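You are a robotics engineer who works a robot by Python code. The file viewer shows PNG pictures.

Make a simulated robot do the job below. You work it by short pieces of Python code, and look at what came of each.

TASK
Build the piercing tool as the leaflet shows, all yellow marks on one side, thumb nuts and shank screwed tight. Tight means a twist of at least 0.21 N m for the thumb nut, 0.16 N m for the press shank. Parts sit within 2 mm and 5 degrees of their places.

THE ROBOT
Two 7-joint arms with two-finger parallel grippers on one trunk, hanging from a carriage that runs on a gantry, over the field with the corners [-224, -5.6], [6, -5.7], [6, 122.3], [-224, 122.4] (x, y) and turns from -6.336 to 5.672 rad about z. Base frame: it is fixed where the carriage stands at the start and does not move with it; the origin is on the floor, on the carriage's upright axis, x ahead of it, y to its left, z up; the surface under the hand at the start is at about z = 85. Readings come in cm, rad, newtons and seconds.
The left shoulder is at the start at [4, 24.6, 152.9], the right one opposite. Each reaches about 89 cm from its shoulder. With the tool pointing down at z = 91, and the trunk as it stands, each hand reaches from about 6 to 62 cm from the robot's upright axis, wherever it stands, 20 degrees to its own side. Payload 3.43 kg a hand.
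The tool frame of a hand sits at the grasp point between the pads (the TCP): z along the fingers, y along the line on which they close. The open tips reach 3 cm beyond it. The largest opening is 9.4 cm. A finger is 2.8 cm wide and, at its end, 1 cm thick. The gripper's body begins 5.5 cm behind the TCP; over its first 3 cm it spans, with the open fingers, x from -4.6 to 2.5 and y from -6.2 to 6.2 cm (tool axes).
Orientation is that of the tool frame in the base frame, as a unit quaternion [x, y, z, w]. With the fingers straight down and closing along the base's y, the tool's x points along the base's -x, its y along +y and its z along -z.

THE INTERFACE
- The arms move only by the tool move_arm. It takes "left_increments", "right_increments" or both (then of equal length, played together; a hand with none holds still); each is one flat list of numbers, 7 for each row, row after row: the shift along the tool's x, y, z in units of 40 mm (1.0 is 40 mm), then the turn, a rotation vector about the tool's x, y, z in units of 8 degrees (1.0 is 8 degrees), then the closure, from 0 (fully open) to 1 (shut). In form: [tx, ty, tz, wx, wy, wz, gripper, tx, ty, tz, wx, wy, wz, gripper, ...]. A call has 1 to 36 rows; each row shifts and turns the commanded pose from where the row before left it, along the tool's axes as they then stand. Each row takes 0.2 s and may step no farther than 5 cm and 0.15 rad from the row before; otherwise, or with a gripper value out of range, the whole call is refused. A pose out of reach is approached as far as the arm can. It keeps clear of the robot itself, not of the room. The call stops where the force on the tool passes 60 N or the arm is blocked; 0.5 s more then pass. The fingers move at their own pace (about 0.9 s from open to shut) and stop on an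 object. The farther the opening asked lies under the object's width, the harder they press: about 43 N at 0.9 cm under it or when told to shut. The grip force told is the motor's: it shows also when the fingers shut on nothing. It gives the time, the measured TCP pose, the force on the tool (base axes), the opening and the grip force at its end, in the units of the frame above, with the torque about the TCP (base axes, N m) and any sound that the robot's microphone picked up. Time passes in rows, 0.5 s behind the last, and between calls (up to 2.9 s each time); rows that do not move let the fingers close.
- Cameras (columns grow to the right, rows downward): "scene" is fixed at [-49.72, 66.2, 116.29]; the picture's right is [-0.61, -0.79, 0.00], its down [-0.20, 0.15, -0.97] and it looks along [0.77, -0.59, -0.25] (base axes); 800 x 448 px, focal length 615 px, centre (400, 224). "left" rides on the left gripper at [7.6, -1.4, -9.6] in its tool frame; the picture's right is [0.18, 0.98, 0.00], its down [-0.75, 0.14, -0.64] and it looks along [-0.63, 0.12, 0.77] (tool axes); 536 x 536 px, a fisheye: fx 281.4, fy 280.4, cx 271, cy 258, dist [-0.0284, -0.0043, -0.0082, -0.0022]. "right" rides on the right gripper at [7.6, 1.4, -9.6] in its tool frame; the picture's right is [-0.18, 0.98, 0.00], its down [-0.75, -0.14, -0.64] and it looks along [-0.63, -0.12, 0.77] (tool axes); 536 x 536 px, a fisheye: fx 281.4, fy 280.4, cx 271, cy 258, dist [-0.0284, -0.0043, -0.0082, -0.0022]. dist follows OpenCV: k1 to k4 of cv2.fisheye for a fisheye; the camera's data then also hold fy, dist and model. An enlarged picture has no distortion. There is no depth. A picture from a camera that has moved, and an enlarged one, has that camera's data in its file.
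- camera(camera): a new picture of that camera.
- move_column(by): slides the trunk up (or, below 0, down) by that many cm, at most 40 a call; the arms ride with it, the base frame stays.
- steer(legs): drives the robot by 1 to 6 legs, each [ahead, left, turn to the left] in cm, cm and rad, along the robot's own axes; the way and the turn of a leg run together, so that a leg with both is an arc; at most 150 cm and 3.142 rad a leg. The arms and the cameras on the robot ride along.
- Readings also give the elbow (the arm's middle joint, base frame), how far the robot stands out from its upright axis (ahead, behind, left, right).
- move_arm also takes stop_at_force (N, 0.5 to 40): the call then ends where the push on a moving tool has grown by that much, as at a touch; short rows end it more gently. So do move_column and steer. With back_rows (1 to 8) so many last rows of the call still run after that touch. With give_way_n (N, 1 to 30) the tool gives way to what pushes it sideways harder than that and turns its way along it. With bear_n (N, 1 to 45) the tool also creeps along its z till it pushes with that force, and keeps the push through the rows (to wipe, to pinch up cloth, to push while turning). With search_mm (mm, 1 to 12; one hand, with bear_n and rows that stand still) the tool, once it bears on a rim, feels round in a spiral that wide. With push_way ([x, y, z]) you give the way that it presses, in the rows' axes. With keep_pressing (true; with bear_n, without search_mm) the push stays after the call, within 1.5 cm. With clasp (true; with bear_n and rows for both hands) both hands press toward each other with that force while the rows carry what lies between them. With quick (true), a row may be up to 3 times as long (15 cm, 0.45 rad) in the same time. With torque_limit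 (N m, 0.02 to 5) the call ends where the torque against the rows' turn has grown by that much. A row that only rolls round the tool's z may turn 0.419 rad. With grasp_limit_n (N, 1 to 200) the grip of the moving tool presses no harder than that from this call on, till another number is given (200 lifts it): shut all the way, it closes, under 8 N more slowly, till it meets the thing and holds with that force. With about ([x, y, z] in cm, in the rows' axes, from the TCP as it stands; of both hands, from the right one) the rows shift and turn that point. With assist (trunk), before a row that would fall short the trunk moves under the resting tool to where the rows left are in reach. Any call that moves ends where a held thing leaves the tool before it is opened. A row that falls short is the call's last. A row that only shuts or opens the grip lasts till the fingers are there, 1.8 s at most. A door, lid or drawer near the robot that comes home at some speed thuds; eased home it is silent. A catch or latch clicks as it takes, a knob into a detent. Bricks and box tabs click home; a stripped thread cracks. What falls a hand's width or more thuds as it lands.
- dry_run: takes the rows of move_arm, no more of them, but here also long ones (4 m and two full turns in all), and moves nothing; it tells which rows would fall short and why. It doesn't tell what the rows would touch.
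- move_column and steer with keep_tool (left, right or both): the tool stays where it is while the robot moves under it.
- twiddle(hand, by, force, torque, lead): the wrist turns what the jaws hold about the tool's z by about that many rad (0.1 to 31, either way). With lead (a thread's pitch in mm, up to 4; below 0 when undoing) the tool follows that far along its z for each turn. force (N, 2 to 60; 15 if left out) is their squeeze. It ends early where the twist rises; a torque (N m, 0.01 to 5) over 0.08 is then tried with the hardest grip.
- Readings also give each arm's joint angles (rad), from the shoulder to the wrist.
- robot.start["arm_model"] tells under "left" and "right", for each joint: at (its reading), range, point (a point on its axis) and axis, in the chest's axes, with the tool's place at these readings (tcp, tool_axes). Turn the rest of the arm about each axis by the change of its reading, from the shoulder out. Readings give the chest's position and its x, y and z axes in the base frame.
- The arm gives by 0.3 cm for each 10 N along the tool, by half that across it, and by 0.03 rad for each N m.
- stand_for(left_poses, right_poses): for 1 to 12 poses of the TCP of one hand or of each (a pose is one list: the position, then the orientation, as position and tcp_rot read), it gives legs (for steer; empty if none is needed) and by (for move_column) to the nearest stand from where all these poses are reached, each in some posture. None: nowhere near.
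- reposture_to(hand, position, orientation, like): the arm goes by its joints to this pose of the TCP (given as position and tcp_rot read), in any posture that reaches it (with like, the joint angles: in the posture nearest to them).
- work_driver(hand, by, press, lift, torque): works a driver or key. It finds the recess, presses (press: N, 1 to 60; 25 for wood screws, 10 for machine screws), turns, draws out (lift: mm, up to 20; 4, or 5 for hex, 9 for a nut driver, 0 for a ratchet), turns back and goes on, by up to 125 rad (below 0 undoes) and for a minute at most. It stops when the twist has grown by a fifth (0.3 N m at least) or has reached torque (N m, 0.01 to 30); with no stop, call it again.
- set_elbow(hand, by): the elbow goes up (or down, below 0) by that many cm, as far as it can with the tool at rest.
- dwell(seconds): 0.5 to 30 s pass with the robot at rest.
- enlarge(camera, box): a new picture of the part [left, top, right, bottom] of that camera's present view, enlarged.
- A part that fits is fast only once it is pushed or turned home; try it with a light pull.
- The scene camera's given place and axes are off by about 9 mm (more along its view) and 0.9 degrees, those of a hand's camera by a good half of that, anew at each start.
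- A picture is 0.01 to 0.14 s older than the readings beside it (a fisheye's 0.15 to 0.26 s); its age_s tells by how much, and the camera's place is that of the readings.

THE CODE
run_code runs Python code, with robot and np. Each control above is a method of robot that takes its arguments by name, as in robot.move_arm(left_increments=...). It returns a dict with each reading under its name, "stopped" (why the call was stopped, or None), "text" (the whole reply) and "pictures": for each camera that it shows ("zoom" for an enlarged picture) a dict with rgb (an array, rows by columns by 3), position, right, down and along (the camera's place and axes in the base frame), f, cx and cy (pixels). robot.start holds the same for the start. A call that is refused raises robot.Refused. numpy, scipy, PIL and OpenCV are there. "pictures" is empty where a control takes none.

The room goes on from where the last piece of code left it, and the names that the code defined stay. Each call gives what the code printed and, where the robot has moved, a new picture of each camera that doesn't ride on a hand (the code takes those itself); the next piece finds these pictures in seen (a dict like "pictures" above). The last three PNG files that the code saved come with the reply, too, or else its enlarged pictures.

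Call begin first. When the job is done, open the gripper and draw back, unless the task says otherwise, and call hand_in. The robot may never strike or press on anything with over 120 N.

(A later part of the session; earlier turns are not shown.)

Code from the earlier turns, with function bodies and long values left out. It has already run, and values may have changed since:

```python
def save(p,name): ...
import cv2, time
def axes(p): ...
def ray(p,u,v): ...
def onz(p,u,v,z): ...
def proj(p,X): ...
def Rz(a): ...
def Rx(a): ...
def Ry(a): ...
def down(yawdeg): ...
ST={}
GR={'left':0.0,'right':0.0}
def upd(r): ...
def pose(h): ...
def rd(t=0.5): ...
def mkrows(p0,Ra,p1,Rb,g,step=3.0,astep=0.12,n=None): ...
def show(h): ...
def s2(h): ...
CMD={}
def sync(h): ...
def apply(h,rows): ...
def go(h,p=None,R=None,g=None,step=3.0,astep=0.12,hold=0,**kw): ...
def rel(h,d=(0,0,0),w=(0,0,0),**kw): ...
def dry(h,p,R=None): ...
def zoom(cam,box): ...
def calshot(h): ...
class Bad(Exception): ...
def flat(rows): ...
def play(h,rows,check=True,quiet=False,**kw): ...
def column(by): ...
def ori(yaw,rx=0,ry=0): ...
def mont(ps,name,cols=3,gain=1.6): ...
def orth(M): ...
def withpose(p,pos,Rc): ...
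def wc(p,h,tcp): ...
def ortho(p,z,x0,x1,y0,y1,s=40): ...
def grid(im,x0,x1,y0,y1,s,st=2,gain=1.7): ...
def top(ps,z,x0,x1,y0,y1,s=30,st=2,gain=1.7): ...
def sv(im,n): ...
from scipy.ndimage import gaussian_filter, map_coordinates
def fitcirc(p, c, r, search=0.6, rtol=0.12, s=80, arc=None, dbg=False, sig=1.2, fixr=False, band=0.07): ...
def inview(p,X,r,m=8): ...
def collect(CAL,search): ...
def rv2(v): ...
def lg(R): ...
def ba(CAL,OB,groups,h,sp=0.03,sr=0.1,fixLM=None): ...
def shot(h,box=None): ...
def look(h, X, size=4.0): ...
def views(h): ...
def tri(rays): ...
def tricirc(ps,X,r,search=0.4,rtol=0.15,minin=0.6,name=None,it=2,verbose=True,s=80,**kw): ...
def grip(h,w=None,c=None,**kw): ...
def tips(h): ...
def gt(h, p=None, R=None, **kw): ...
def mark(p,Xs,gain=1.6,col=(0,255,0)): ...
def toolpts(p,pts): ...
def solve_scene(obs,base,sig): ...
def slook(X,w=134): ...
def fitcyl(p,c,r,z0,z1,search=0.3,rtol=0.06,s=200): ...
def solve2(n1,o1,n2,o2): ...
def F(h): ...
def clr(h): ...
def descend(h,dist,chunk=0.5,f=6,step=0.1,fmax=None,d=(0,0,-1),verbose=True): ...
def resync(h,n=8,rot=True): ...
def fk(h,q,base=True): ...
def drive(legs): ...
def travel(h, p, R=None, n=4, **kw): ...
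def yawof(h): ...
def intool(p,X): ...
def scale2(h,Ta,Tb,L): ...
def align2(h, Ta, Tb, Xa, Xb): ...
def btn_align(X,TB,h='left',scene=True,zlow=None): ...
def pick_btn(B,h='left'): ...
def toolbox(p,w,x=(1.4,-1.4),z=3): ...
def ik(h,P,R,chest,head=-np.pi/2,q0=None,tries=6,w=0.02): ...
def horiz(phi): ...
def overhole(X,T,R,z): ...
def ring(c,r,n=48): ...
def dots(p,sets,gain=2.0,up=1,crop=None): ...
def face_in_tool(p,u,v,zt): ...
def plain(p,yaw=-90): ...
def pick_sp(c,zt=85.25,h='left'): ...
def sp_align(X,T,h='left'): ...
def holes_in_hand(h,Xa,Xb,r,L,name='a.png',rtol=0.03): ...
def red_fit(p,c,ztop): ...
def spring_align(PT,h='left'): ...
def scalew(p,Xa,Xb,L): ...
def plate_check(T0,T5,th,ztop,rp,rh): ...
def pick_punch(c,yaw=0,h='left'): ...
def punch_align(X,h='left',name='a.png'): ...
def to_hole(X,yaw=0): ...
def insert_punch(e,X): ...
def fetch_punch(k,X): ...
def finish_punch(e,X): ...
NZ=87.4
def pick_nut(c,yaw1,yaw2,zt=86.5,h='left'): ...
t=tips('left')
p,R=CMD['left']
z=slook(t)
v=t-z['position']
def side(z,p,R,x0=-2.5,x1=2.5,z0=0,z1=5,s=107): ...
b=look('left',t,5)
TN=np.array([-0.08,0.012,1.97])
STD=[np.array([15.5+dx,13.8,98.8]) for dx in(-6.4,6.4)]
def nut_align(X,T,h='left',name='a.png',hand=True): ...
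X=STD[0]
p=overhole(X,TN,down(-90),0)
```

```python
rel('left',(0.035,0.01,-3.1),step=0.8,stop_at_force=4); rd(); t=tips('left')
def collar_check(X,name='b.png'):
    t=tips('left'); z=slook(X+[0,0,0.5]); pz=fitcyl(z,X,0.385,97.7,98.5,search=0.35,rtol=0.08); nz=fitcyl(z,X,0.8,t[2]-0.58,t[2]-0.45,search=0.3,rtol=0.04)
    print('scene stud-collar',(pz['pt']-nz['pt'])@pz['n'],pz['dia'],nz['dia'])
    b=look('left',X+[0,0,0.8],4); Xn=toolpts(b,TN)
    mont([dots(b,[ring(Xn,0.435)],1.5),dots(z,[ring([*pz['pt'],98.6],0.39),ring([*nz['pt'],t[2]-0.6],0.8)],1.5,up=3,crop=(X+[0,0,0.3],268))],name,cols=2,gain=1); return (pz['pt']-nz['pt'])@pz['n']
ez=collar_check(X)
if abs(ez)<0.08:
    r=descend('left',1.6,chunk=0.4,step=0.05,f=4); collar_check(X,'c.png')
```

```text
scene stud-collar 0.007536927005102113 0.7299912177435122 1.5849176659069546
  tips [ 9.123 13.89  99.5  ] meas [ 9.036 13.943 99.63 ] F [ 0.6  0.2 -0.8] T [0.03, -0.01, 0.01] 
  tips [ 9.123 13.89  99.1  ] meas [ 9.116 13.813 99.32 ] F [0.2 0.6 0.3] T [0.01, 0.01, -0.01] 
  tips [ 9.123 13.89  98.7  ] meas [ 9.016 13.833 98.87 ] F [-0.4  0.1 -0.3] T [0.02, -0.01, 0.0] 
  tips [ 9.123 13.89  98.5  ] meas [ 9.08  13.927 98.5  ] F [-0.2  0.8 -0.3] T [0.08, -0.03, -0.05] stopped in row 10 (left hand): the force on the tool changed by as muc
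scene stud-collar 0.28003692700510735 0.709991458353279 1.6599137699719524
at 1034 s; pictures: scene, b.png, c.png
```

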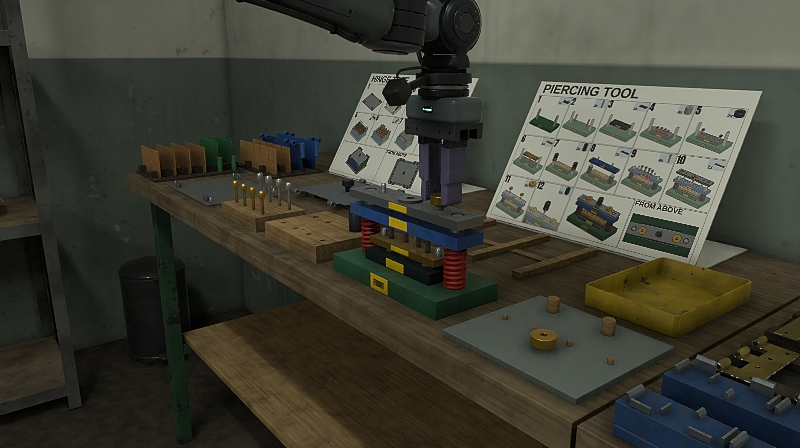

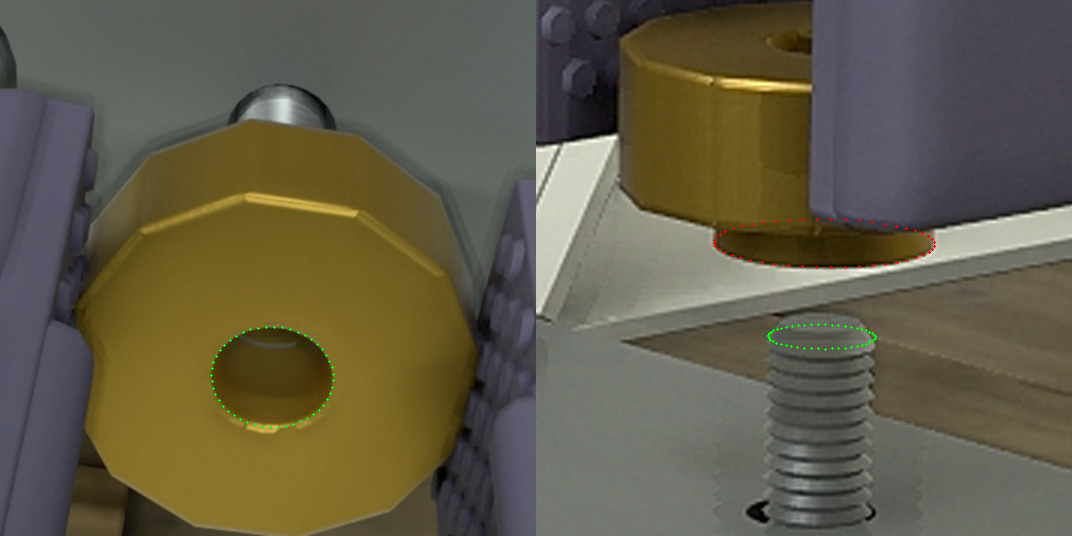

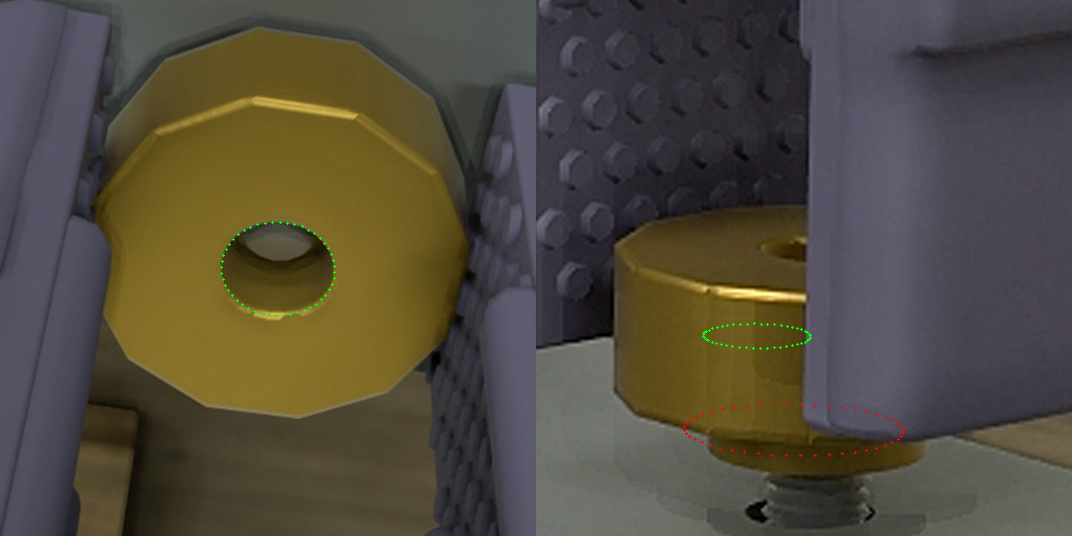

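```python
def nutview(X,name='b.png'):
    z=slook(X+[0,0,0.0]); b=look('left',X+[0,0,0.5],4.5)
    mont([dots(b,[],1.5),dots(z,[ring([X[0],X[1],97.45],0.475)],1.5,up=3,crop=(X+[0,0,-0.3],268))],name,cols=2,gain=1)
r=upd(robot.twiddle(hand='left',by=6.3,force=15,torque=0.3,lead=1.25)); print(r['text']); 
nutview(X); show('left')
```

```text
t: 1052.2
left_position: [9.16, 13.83, 101.21]
left_tcp_rot: [-0.702, 0.713, 0.001, 0.003]
left_ft_force: [-0.1, -0.3, -0.5]
left_mean force: [-0.21, -0.02, 0.3]
left_wrist_torque: [-0.02, -0.01, -0.04]
left_grip_width: 4.5
left_gripper_force: 0.0
left_joint angles: [0.059, 0.634, -0.548, 1.642, -1.225, -0.963, -1.372]
left_elbow: [27.06, 36.74, 132.94]
right_position: [-40.26, 0.05, 130.03]
right_tcp_rot: [0.653, 0.655, -0.267, 0.27]
right_ft_force: [0.5, -0.3, 0.3]
right_mean force: [-0.03, -0.19, -0.28]
right_wrist_torque: [-0.02, 0.02, -0.03]
right_grip_width: 9.41
right_gripper_force: 0.0
right_joint angles: [1.531, 1.061, -1.948, 2.306, -0.782, -0.974, 2.454]
right_elbow: [-69.28, 23.53, 159.19]
trunk travel left (down, up): [-76.3, 1.8]
robot x, y, heading: [-16.18, 45.74, -1.582]
stands out: [49.3, 9.4, 51.7, 60.0]
chest position: [-16.24, 45.84, 161.0]
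chest axes: [[-0.0116, -0.9999, 0.0], [0.9999, -0.0116, 0.0], [0.0, 0.0, 1.0]]
fingers rolled: 6.301
strokes: 3
left p [  9.16  13.83 101.21] ypr [89.11  -0.325 -0.159] F [-0.1, -0.3, -0.5] T [-0.02, -0.01, -0.04] w 4.5 gf 0.0 j [0.059, 0.634, -0.548, 1.642, -1.225, -0.963, -1.372]
at 1052 s; pictures: scene, b.png
```

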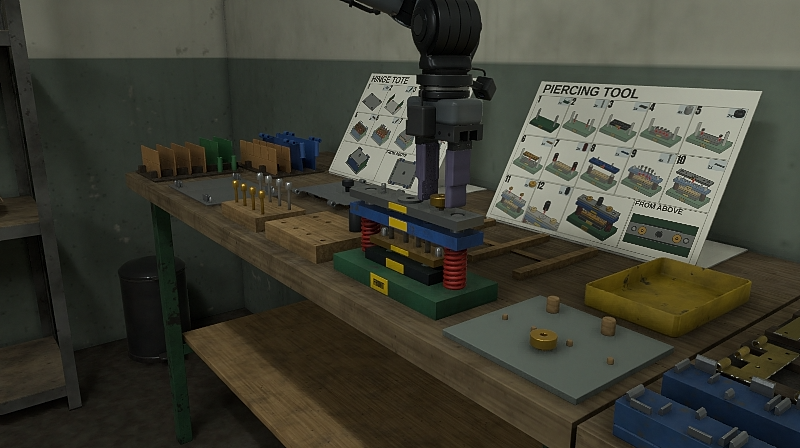

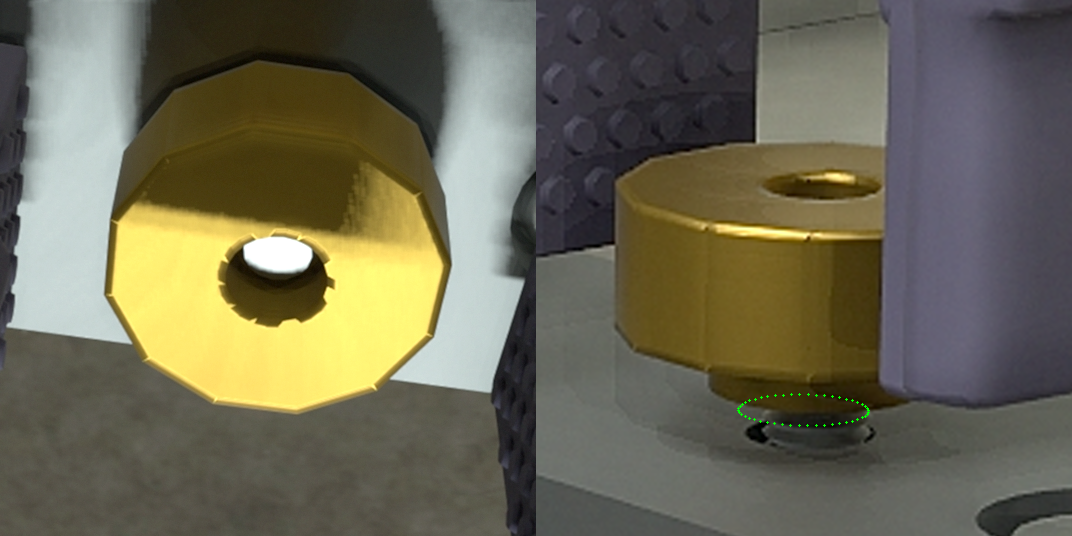

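```python
sync('left'); clr('left'); GR['left']=1-4.5/9.42
def tw(by,torque,force=15,lead=1.25):
    r=upd(robot.twiddle(hand='left',by=by,force=force,torque=torque,lead=lead)); sync('left'); clr('left'); GR['left']=float(np.clip(1-ST['left_grip_width']/9.42,0,1))
    print([l for l in r['text'].split('\n') if not l.startswith(('right','chest','stands','trunk','robot'))]); return r
r=tw(24,0.3); nutview(X)
```

```text
['t: 1114.1', 'left_position: [9.16, 13.75, 100.76]', 'left_tcp_rot: [0.013, 1.0, 0.001, 0.005]', 'left_ft_force: [-0.6, -0.1, 0.7]', 'left_mean force: [-0.12, 0.0, 0.26]', 'left_wrist_torque: [-0.01, 0.01, -0.04]', 'left_grip_width: 4.5', 'left_gripper_force: 0.0', 'left_joint angles: [0.625, 0.846, -1.435, 1.676, -0.97, -0.637, -2.571]', 'left_elbow: [31.37, 26.53, 141.17]', 'fingers rolled: 17.279', 'strokes: 7']
at 1114 s; pictures: scene, b.png
```

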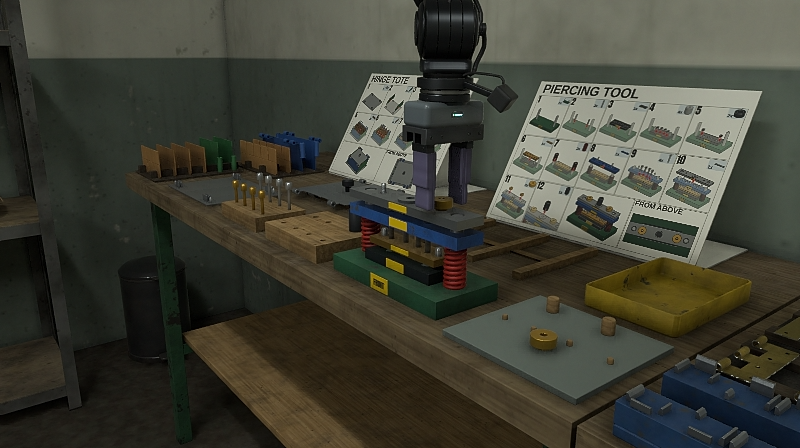

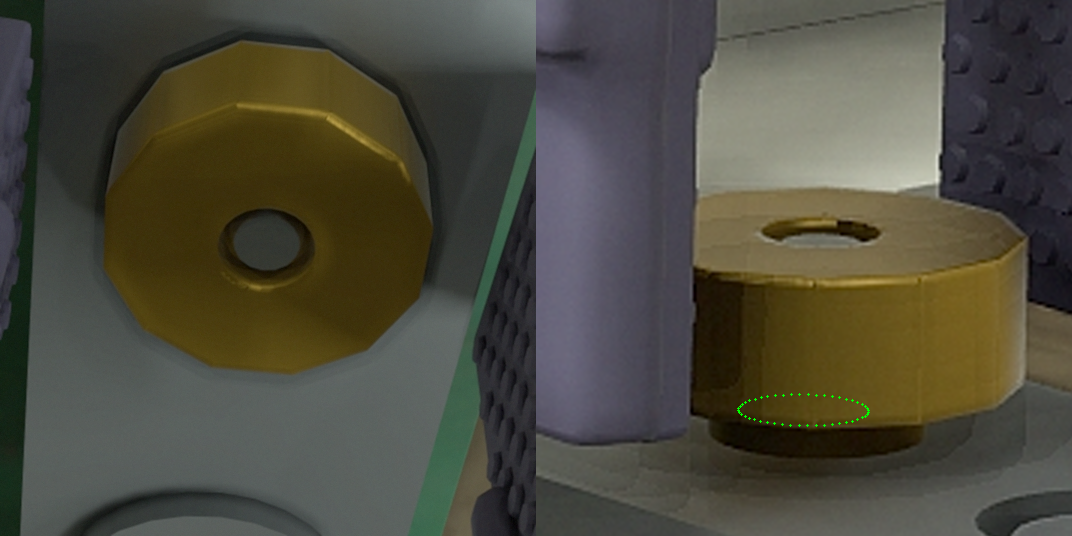

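```python
print(r['stopped']); print({k:v for k,v in r.items() if k not in('text','pictures') and not k.startswith(('left','right'))}); print(r['text'][-400:])
z=slook(np.array([15.5,13.85,95]),180); sv(dots(z,[],1.5),'c.png')
```

```text
None
{'stopped': None, 't': 1114.1, 'trunk travel left (down, up)': [-76.3, 1.8], 'robot x, y, heading': [-16.18, 45.74, -1.582], 'stands out': [49.3, 9.4, 55.4, 60.0], 'chest position': [-16.24, 45.84, 161.0], 'chest axes': [[-0.0116, -0.9999, 0.0], [0.9999, -0.0116, 0.0], [0.0, 0.0, 1.0]], 'fingers rolled': 17.279, 'strokes': 7}
per_force: 0.1
right_joint angles: [1.531, 1.061, -1.948, 2.306, -0.782, -0.974, 2.454]
right_elbow: [-69.28, 23.53, 159.19]
trunk travel left (down, up): [-76.3, 1.8]
robot x, y, heading: [-16.18, 45.74, -1.582]
stands out: [49.3, 9.4, 55.4, 60.0]
chest position: [-16.24, 45.84, 161.0]
chest axes: [[-0.0116, -0.9999, 0.0], [0.9999, -0.0116, 0.0], [0.0, 0.0, 1.0]]
fingers rolled: 17.279
strokes: 7
at 1114 s; pictures: c.png
```

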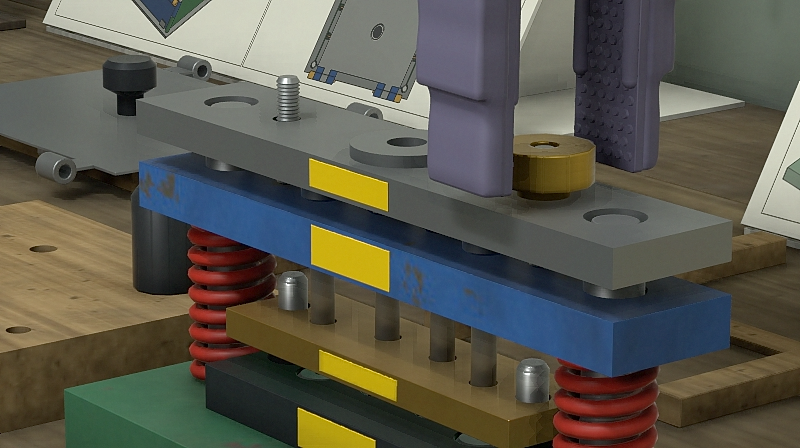

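```python
r=tw(6,0.3); print(r['stopped']); nutview(X)
```

```text
['t: 1142.2', 'left_position: [8.92, 13.83, 100.83]', 'left_tcp_rot: [-0.129, 0.992, -0.002, 0.006]', 'left_ft_force: [-0.3, -0.3, -0.9]', 'left_mean force: [0.1, -0.02, -0.07]', 'left_wrist_torque: [0.0, -0.01, 0.02]', 'left_grip_width: 4.49', 'left_gripper_force: 0.1', 'left_joint angles: [0.623, 0.848, -1.438, 1.676, -0.958, -0.642, -2.292]', 'left_elbow: [31.27, 26.66, 141.14]', 'fingers rolled: 6.004', 'strokes: 3']
None
at 1142 s; pictures: scene, b.png
```

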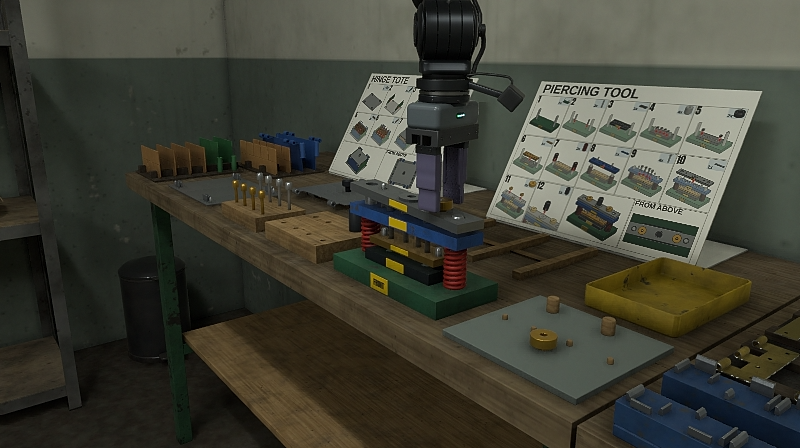

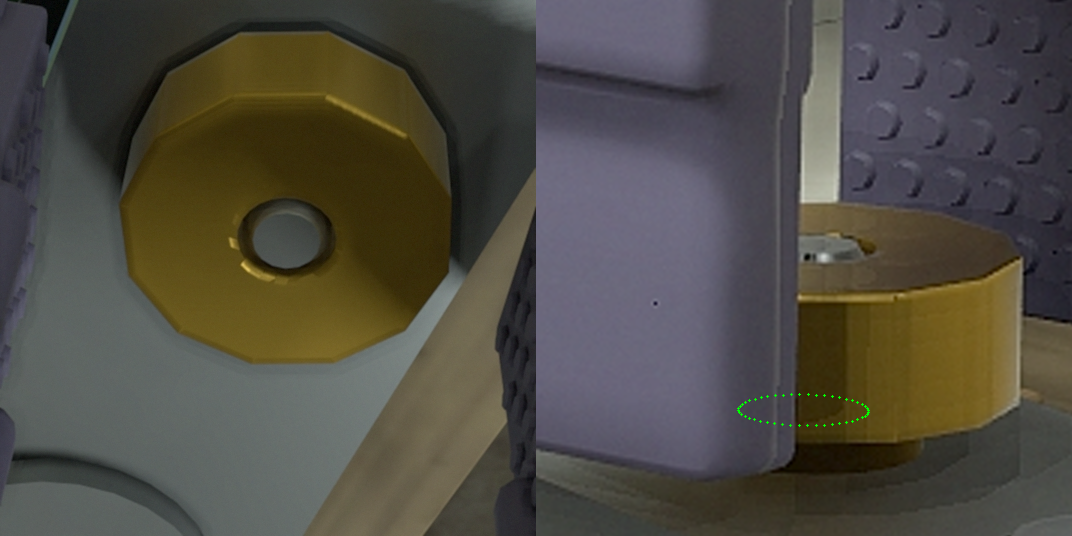

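```python
zl=z
z=slook(np.array([15.5,13.85,95]),180); mont([dots(zl,[],1.5),dots(z,[],1.5)],'c.png',cols=1,gain=1)
```

```text
at 1142 s; pictures: c.png
```

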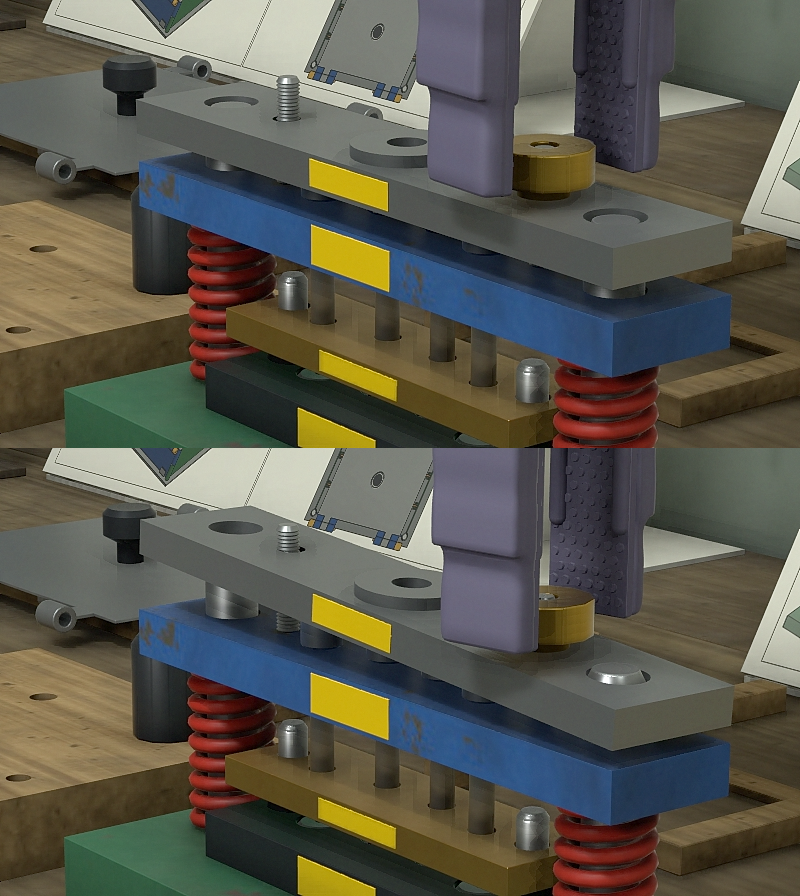

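```python
r=tw(-7.3,0.3,lead=-1.25); print(r['stopped'])
z=slook(np.array([15.5,13.85,95]),180); mont([dots(zl,[],1.5),dots(z,[],1.5)],'c.png',cols=1,gain=1); nutview(X)
```

```text
['t: 1167.0', 'left_position: [9.05, 13.93, 100.84]', 'left_tcp_rot: [0.804, 0.594, 0.006, 0.004]', 'left_ft_force: [0.6, -1.0, 1.0]', 'left_mean force: [0.2, -0.07, -0.04]', 'left_wrist_torque: [0.0, -0.03, -0.04]', 'left_grip_width: 4.47', 'left_gripper_force: 0.1', 'left_joint angles: [0.01, 0.576, -0.461, 1.63, -1.225, -1.031, 1.414]', 'left_elbow: [25.29, 38.3, 131.9]', 'fingers rolled: -7.295', 'strokes: 3']
None
at 1167 s; pictures: scene, c.png, b.png
```

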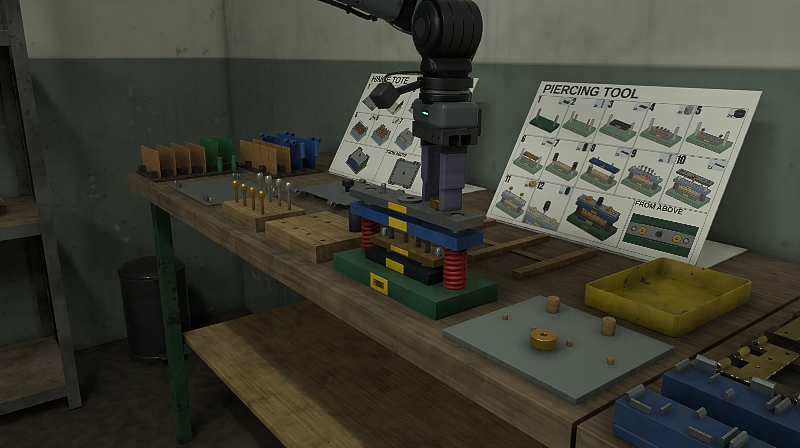

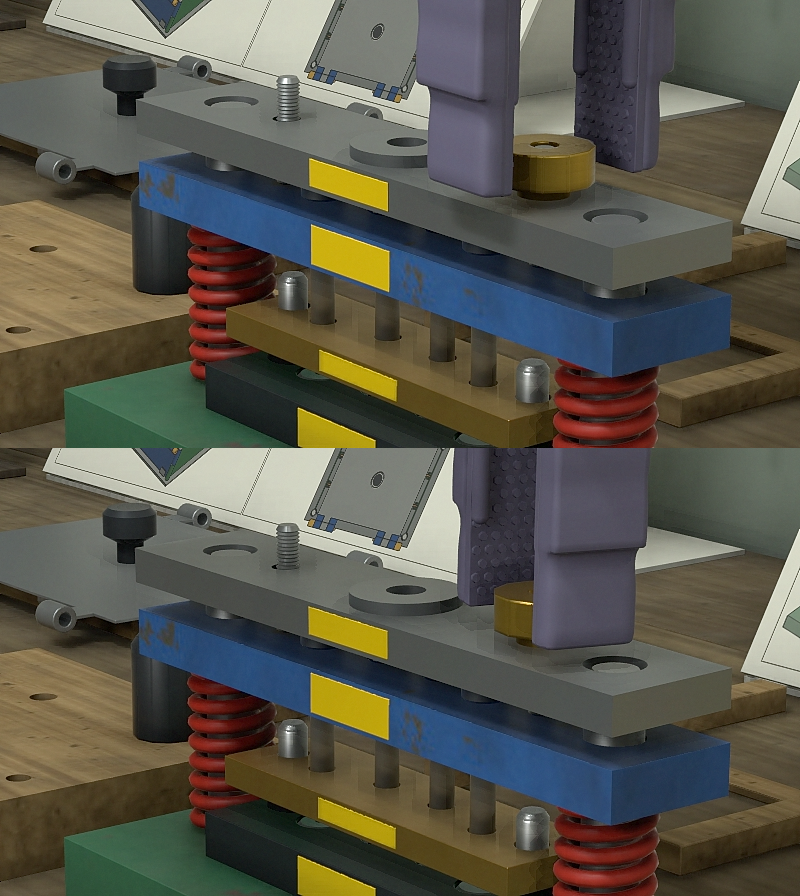

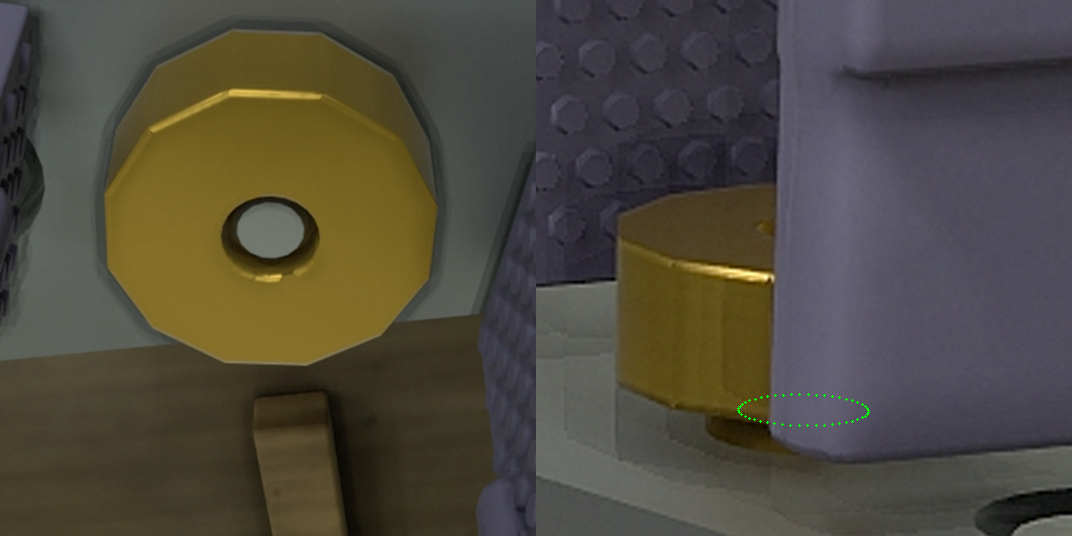

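```python
rel('left',(0,0,5),step=1,stop_at_force=5); gt('left',(0,11,103),down(-90)); show('left')
try: plain((-2,10,105))
except robot.Refused as e: print(e)
grip('left',3.9); column(-2)
travel('left',(-11.2,7.8,97),down(-90),n=4); rd()
w1=look('left',[-10.2,15.45,NZ],5); o=fitcirc(w1,[-10.2,15.45,NZ],0.43,search=0.4); print(o)
travel('left',(o['c'][0],o['c'][1],90),n=3); resync('left',7); gt('left',(o['c'][0],o['c'][1],89),down(-90)); rd()
w2=look('left',[-10.2,15.45,NZ],5); o2=fitcirc(w2,[-10.2,15.45,NZ],0.43,search=0.4); print(o2); show('left')
mont([top([w1],NZ,-12.2,-8.2,13.45,17.45,s=134,st=1,gain=1.3),top([w2],NZ,-12.2,-8.2,13.45,17.45,s=134,st=1,gain=1.3)],'a.png',cols=2,gain=1)
```

```text
left p [  0.05  10.83 106.02] ypr [-90.08    0.243   0.243] F [-0.4, -0.3, -0.5] T [-0.02, -0.02, -0.01] w 4.47 gf 0.1 j [0.44, 0.553, -0.944, 1.653, -1.468, -0.894, 2.323]
left p [ -2.01   9.97 104.99] ypr [-89.919  -0.162   0.162] F [-0.3, -0.1, 0.1] T [0.02, 0.0, -0.02] w 4.47 gf 0.2 j [-0.169, 0.054, -0.286, 1.749, -0.061, -1.571, 0.367]
{'c': array([-10.137,  15.47 ,  87.4  ]), 'r': np.float64(0.4386296293259521), 'inl': np.float64(0.7083333333333334), 'score': np.float64(0.7821378243608758)}
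resync [ 0.038  0.006 -0.006] [0.046 0.139 0.064] 7
{'c': array([-10.142,  15.439,  87.4  ]), 'r': np.float64(0.43410935795467254), 'inl': np.float64(0.9027777777777778), 'score': np.float64(0.8881062425381564)}
left p [-10.16  15.59  91.89] ypr [-89.919   0.081  -0.243] F [-0.4, -0.4, -0.8] T [0.0, 0.01, 0.01] w 3.9 gf 0.1 j [-0.124, 0.059, -0.581, 1.396, 0.045, -1.26, 0.553]
at 1183 s; pictures: scene, a.png
```

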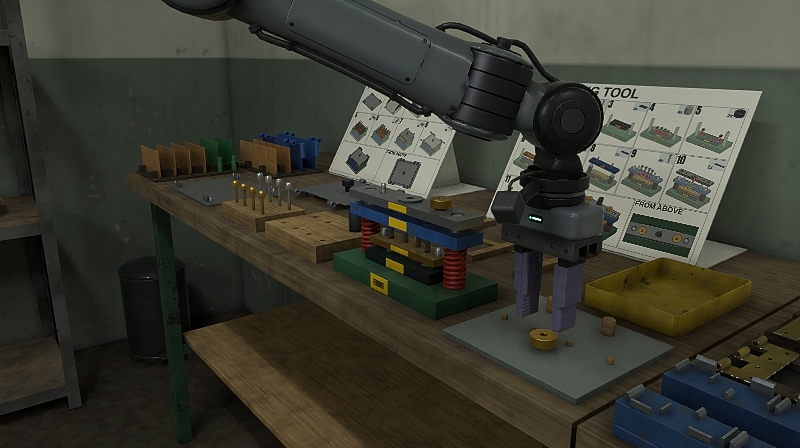

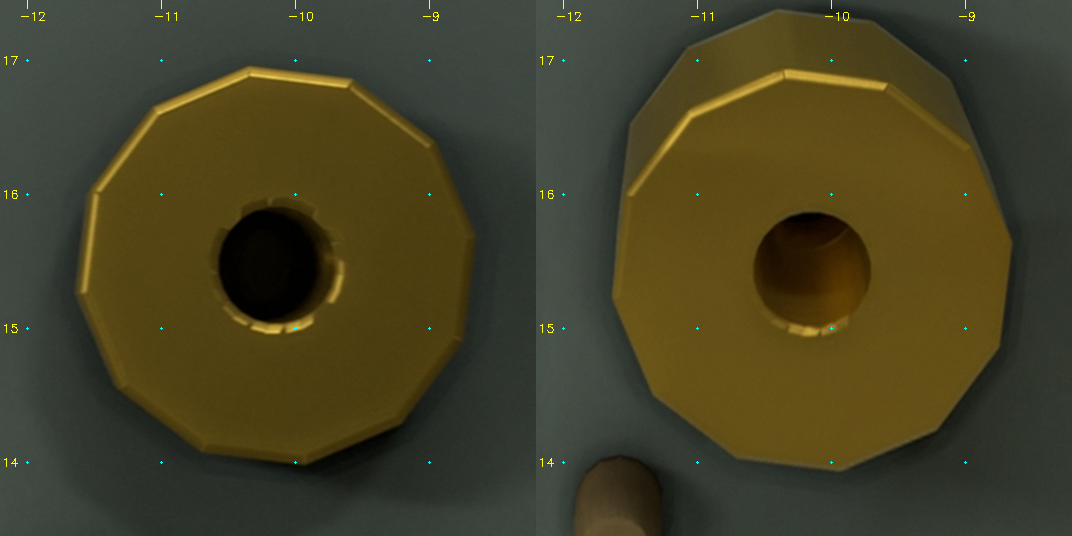

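```python
h='left'; c=[-10.14,15.47]
gt(h,(c[0],c[1],88.2),down(-97.7)); r=descend(h,1.7,chunk=2,step=0.25,f=4); grip(h,0,grasp_limit_n=25); rd(); show(h)
Xn=np.array([c[0],c[1],NZ]); a=look(h,Xn,5); o=fitcirc(a,Xn,0.435,search=0.3); TN=intool(a,o['c']); print(o,TN)
rel(h,(0,0,3),step=0.6,stop_at_force=8); gt('left',(-8,16,96)); gt('left',(-6,17,101),down(-137.9)); rd(); t=tips('left'); p,R=CMD['left']; z=slook(t)
mont([side(z,p,R),dots(a,[ring(o['c'],0.435)],1.3)],'a.png',cols=2,gain=1); show('left')
```

```text
tips [-10.14  15.47  86.5 ] meas [-10.212  15.704  86.61 ] F [-0.2  0.1  0.4] T [0.0, 0.0, 0.0] 
left p [-10.2   15.69  89.61] ypr [-97.704   0.226  -0.259] F [-0.7, 0.2, 0.2] T [0.07, 0.0, 0.02] w 2.87 gf 24.2 j [-0.086, 0.059, -0.597, 1.29, -0.014, -1.189, 0.489]
{'c': array([-10.135,  15.463,  87.4  ]), 'r': np.float64(0.42956580836580055), 'inl': np.float64(0.9583333333333334), 'score': np.float64(0.965870029310059)} [-0.006  0.006  2.1  ]
left p [ -5.97  17.05 104.08] ypr [-137.909    0.082   -0.214] F [-0.2, 0.9, -0.6] T [-0.01, 0.02, 0.02] w 2.87 gf 24.1 j [-0.288, 0.11, -0.382, 1.888, -0.401, -1.585, -0.028]
at 1193 s; pictures: scene, a.png
```

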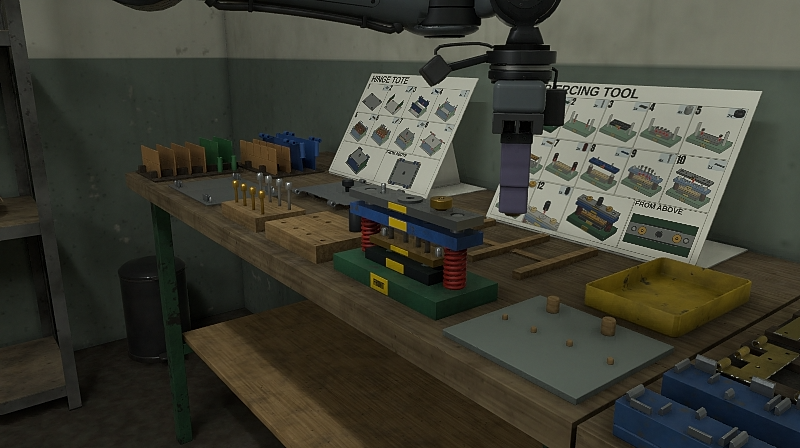

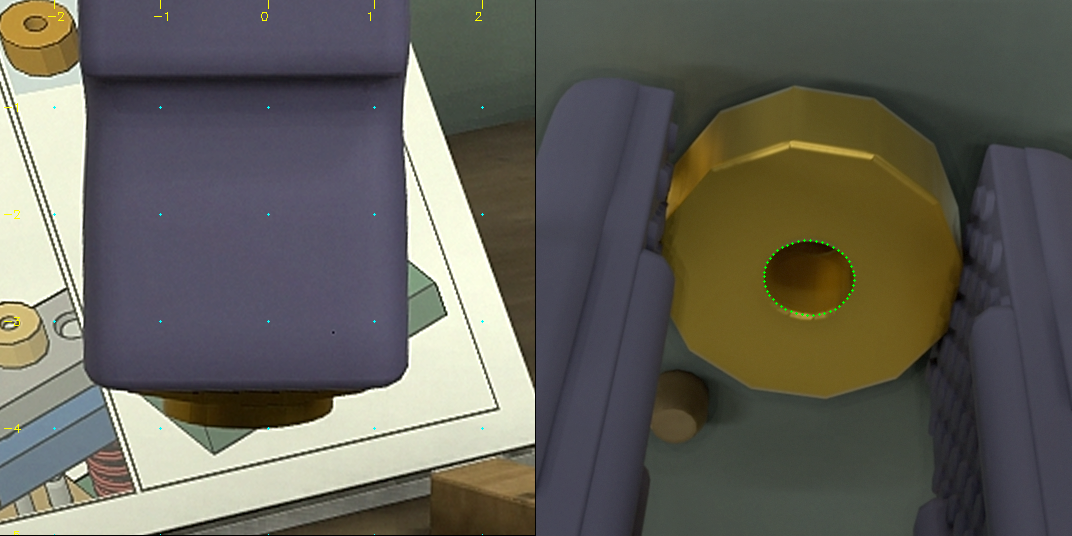

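```python
column(2); gt('left',(0,9,104),down(-90)); r=drive([[0,8,0]])
X=STD[1]; p=overhole(X,TN,down(-90),0); travel('left',(p[0],p[1],104),down(-90),n=6); resync('left',6); gt('left',(p[0],p[1],103),down(-90)); show('left')
rd(); b=look('left',X+[0,0,1.0],5); Xn=toolpts(b,TN); os_=fitcirc(b,X,0.3,search=0.35,s=120,band=0.03,rtol=0.05); e=os_['c'][:2]-Xn[:2]; print(e,os_['inl'])
sv(dots(b,[ring(os_['c'],0.3),ring(Xn,0.435)],1.4),'a.png')
if os_['inl']>0.6:
    rel('left',(e[0],e[1],-3.1),step=0.8,stop_at_force=4); rd(); ez=collar_check(X)
```

```text
None [-8.22, 45.86, -1.581] [-8.08, 45.7, 161.0]
resync [0.009 0.12  0.039] [ 0.007 -0.02  -0.324] 6
left p [ 21.95  13.73 106.07] ypr [-89.757  -0.162  -0.162] F [0.5, 0.0, -0.6] T [0.0, 0.04, 0.0] w 2.87 gf 23.6 j [-0.312, -0.089, 0.251, 1.902, -0.169, -1.576, -0.082]
[-0.018  0.037] 0.8611111111111112
scene stud-collar -0.03747096582827376 0.7149932366474755 1.569935875946831
at 1204 s; pictures: scene, a.png, b.png
```

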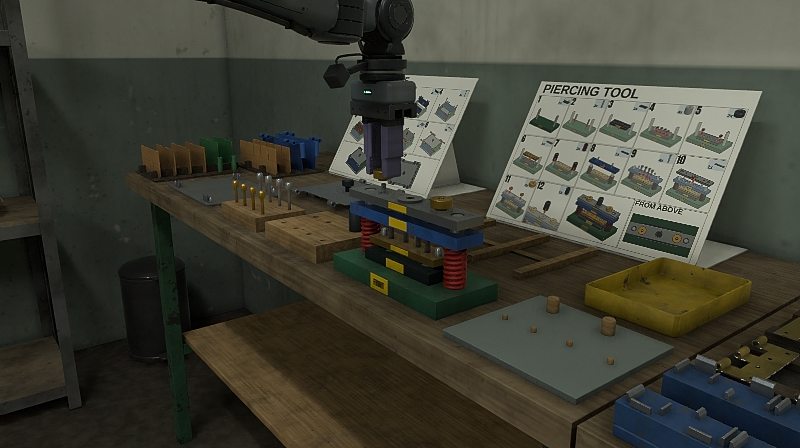

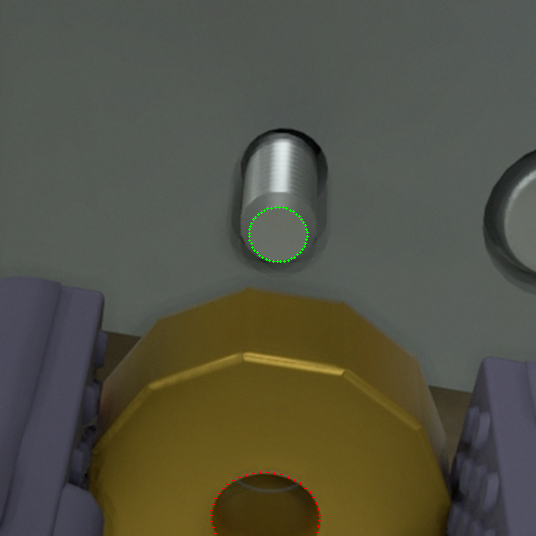

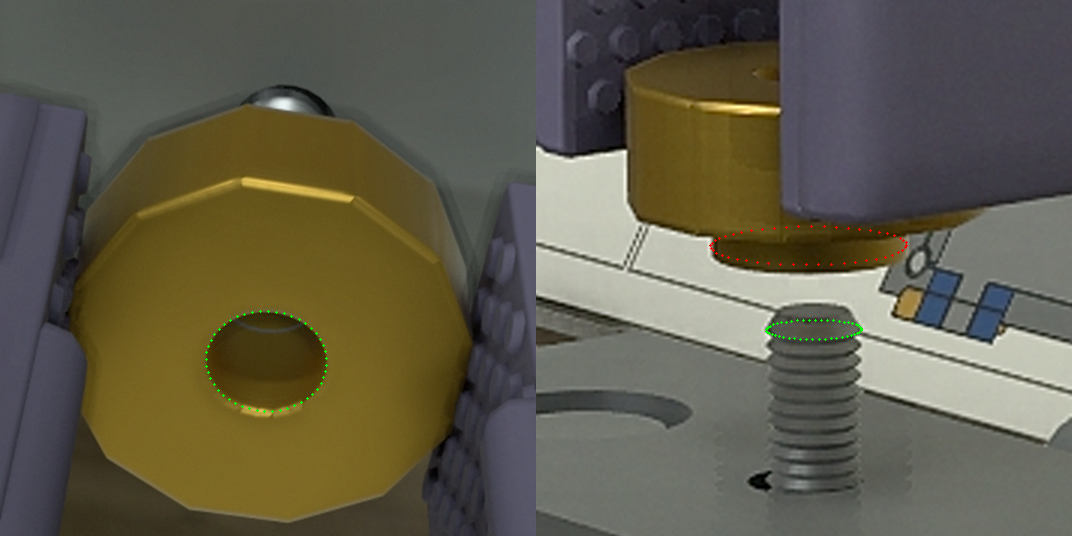

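```python
rel('left',(-0.02,-0.03,0)); r=descend('left',1.6,chunk=0.4,step=0.05,f=4)
if r['stopped'] and tips('left')[2]<98.85:
    nutview(X,'a.png')
    r=tw(12,0.3); print(r['stopped'])
    if not r['stopped']: r=tw(9.5,0.3); print(r['stopped'])
nutview(X); z=slook(np.array([15.5,13.85,95]),180); sv(dots(z,[],1.5),'c.png')
```

```text
tips [21.855 13.813 99.5  ] meas [21.822 13.773 99.6  ] F [-0.6 -0.7 -0.8] T [-0.04, 0.01, 0.0] 
  tips [21.855 13.813 99.1  ] meas [21.862 13.713 99.28 ] F [ 0.7  0.  -0.1] T [-0.01, -0.01, 0.01] 
  tips [21.855 13.813 98.7  ] meas [21.892 13.773 98.89 ] F [ 0.2 -0.8 -0.5] T [0.04, -0.01, 0.0] 
  tips [21.855 13.813 98.56 ] meas [21.862 13.802 98.56 ] F [ 1.1 -0.3 -2.2] T [0.03, 0.01, 0.0] stopped in row 8 (left hand): the force on the tool changed by as much
['t: 1252.8', 'left_position: [21.98, 13.79, 101.24]', 'left_tcp_rot: [0.877, -0.48, 0.001, 0.0]', 'left_ft_force: [0.1, -0.2, 0.5]', 'left_mean force: [0.17, 0.05, 0.08]', 'left_wrist_torque: [0.01, -0.01, -0.01]', 'left_grip_width: 4.49', 'left_gripper_force: 0.1', 'left_joint angles: [0.093, 0.792, -0.644, 1.651, -1.127, -0.813, -0.798]', 'left_elbow: [39.13, 36.13, 135.96]', 'fingers rolled: 12.008', 'strokes: 5']
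None
['t: 1292.0', 'left_position: [22.0, 13.75, 101.01]', 'left_tcp_rot: [0.857, -0.515, 0.002, 0.002]', 'left_ft_force: [-0.4, 0.1, -0.6]', 'left_mean force: [0.05, -0.13, 0.0]', 'left_wrist_torque: [-0.03, 0.0, -0.01]', 'left_grip_width: 4.49', 'left_gripper_force: 0.1', 'left_joint angles: [0.25, 0.881, -0.909, 1.66, -1.035, -0.712, -0.777]', 'left_elbow: [40.84, 33.8, 138.5]', 'fingers rolled: 9.495', 'strokes: 5']
None
at 1292 s; pictures: scene, a.png, b.png, c.png
```

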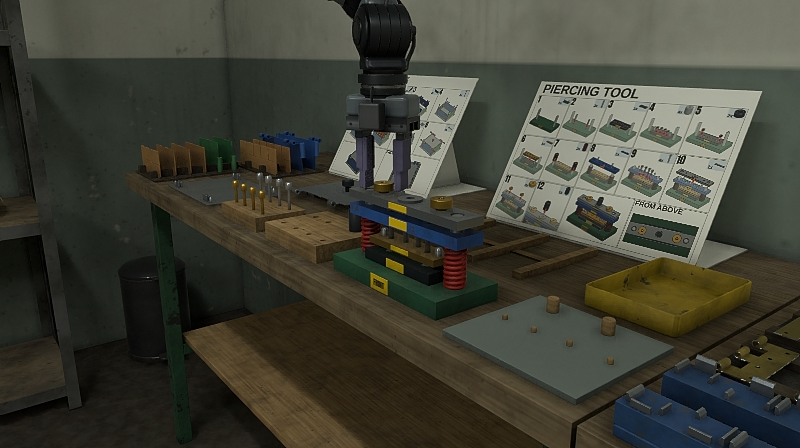

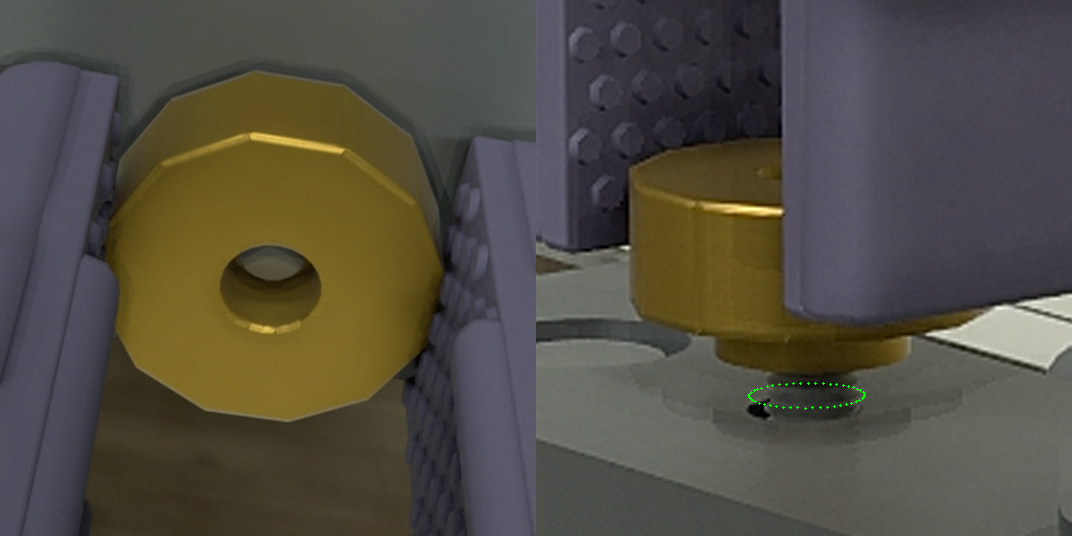

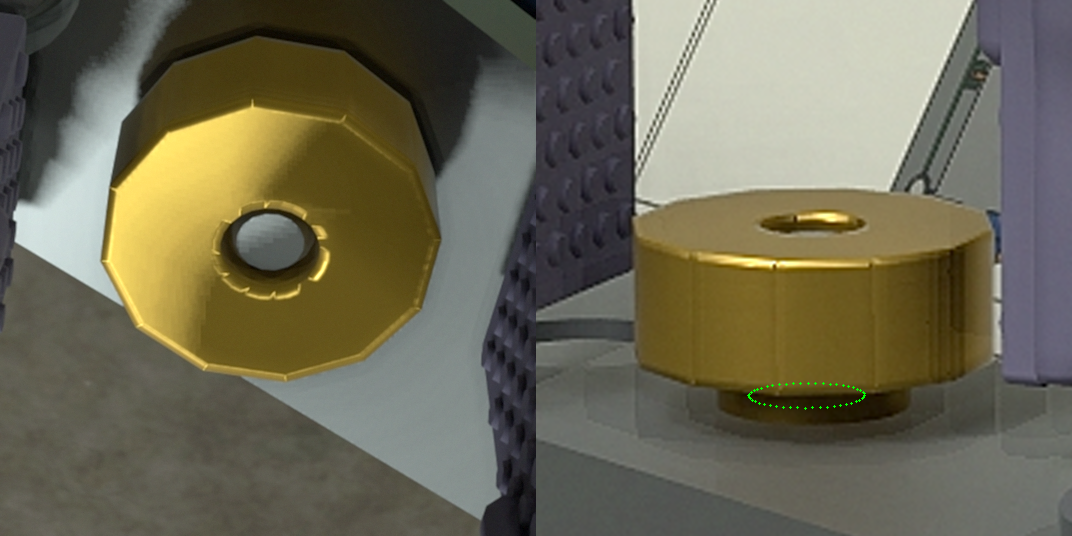

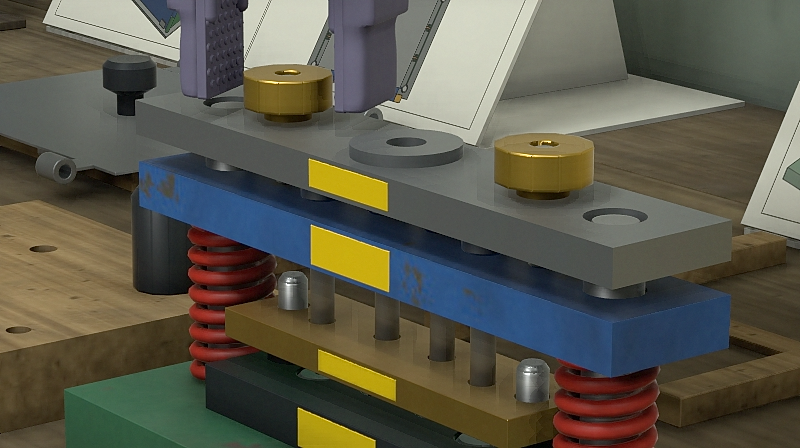

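```python
def edge_z(z,xs,y,z0,z1):
    zs=np.arange(z0,z1,0.005); P=np.array([[[x,y,zz] for x in xs] for zz in zs]); uv=proj(z,P).astype(np.float32)
    im=cv2.remap(np.asarray(z['rgb']),uv[...,0],uv[...,1],cv2.INTER_CUBIC).astype(float).mean(1)
    g=np.linalg.norm(gaussian_filter(im,(4,0),order=(1,0)),axis=1); return zs[g.argmax()]
def level():
    zn=slook([5,16.1,96.5]); zf=slook([26,16.1,96.5])
    n=edge_z(zn,np.linspace(3.8,4.8,30),16.12,96.9,97.8); f=edge_z(zf,np.linspace(26.2,27.2,30),16.12,96.9,97.8)
    nb=edge_z(zn,np.linspace(3.8,4.8,30),16.12,94.7,95.5); fb=edge_z(zf,np.linspace(26.2,27.2,30),16.12,94.7,95.5)
    print('top plate edge z left %.3f right %.3f | holder left %.3f right %.3f'%(n,f,nb,fb)); return n,f
level(); level()
for k in range(3):
    r=tw(1.0,0.3); print(r['stopped']); level()
    if r['stopped']: break
nutview(X)
```

```text
top plate edge z left 97.245 right 97.325 | holder left 95.120 right 95.210
top plate edge z left 97.245 right 97.320 | holder left 95.120 right 95.210
['t: 1298.5', 'left_position: [21.98, 13.75, 100.98]', 'left_tcp_rot: [-0.506, 0.863, 0.0, -0.003]', 'left_ft_force: [-0.3, -0.4, -0.3]', 'left_mean force: [0.09, -0.17, 0.05]', 'left_wrist_torque: [0.02, 0.02, 0.01]', 'left_grip_width: 4.49', 'left_gripper_force: 0.0', 'left_joint angles: [0.417, 0.932, -1.157, 1.67, -0.967, -0.63, -1.682]', 'left_elbow: [41.8, 30.62, 140.93]', 'fingers rolled: 0.995', 'strokes: 1']
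None
top plate edge z left 97.245 right 97.320 | holder left 95.120 right 95.210
['t: 1305.1', 'left_position: [21.91, 13.86, 100.94]', 'left_tcp_rot: [-0.031, 1.0, -0.002, -0.001]', 'left_ft_force: [-0.3, -1.0, -0.3]', 'left_mean force: [0.1, 0.05, 0.11]', 'left_wrist_torque: [0.0, 0.01, 0.01]', 'left_grip_width: 4.49', 'left_gripper_force: 0.0', 'left_joint angles: [0.555, 0.953, -1.354, 1.682, -0.913, -0.585, -2.611]', 'left_elbow: [42.35, 28.97, 142.56]', 'fingers rolled: 0.995', 'strokes: 1']
None
top plate edge z left 97.260 right 97.315 | holder left 95.120 right 95.210
['t: 1318.2', 'left_position: [21.95, 13.87, 100.91]', 'left_tcp_rot: [-0.011, 1.0, -0.002, -0.001]', 'left_ft_force: [0.5, 0.0, 0.6]', 'left_mean force: [0.09, -0.09, 0.22]', 'left_wrist_torque: [0.0, 0.02, 0.0]', 'left_grip_width: 4.52', 'left_gripper_force: 0.0', 'left_joint angles: [0.565, 0.955, -1.37, 1.682, -0.908, -0.581, -2.649]', 'left_elbow: [42.24, 28.75, 142.55]', 'fingers rolled: 0.995', 'strokes: 1']
None
top plate edge z left 97.305 right 97.305 | holder left 95.120 right 95.210
at 1318 s; pictures: scene, b.png
```

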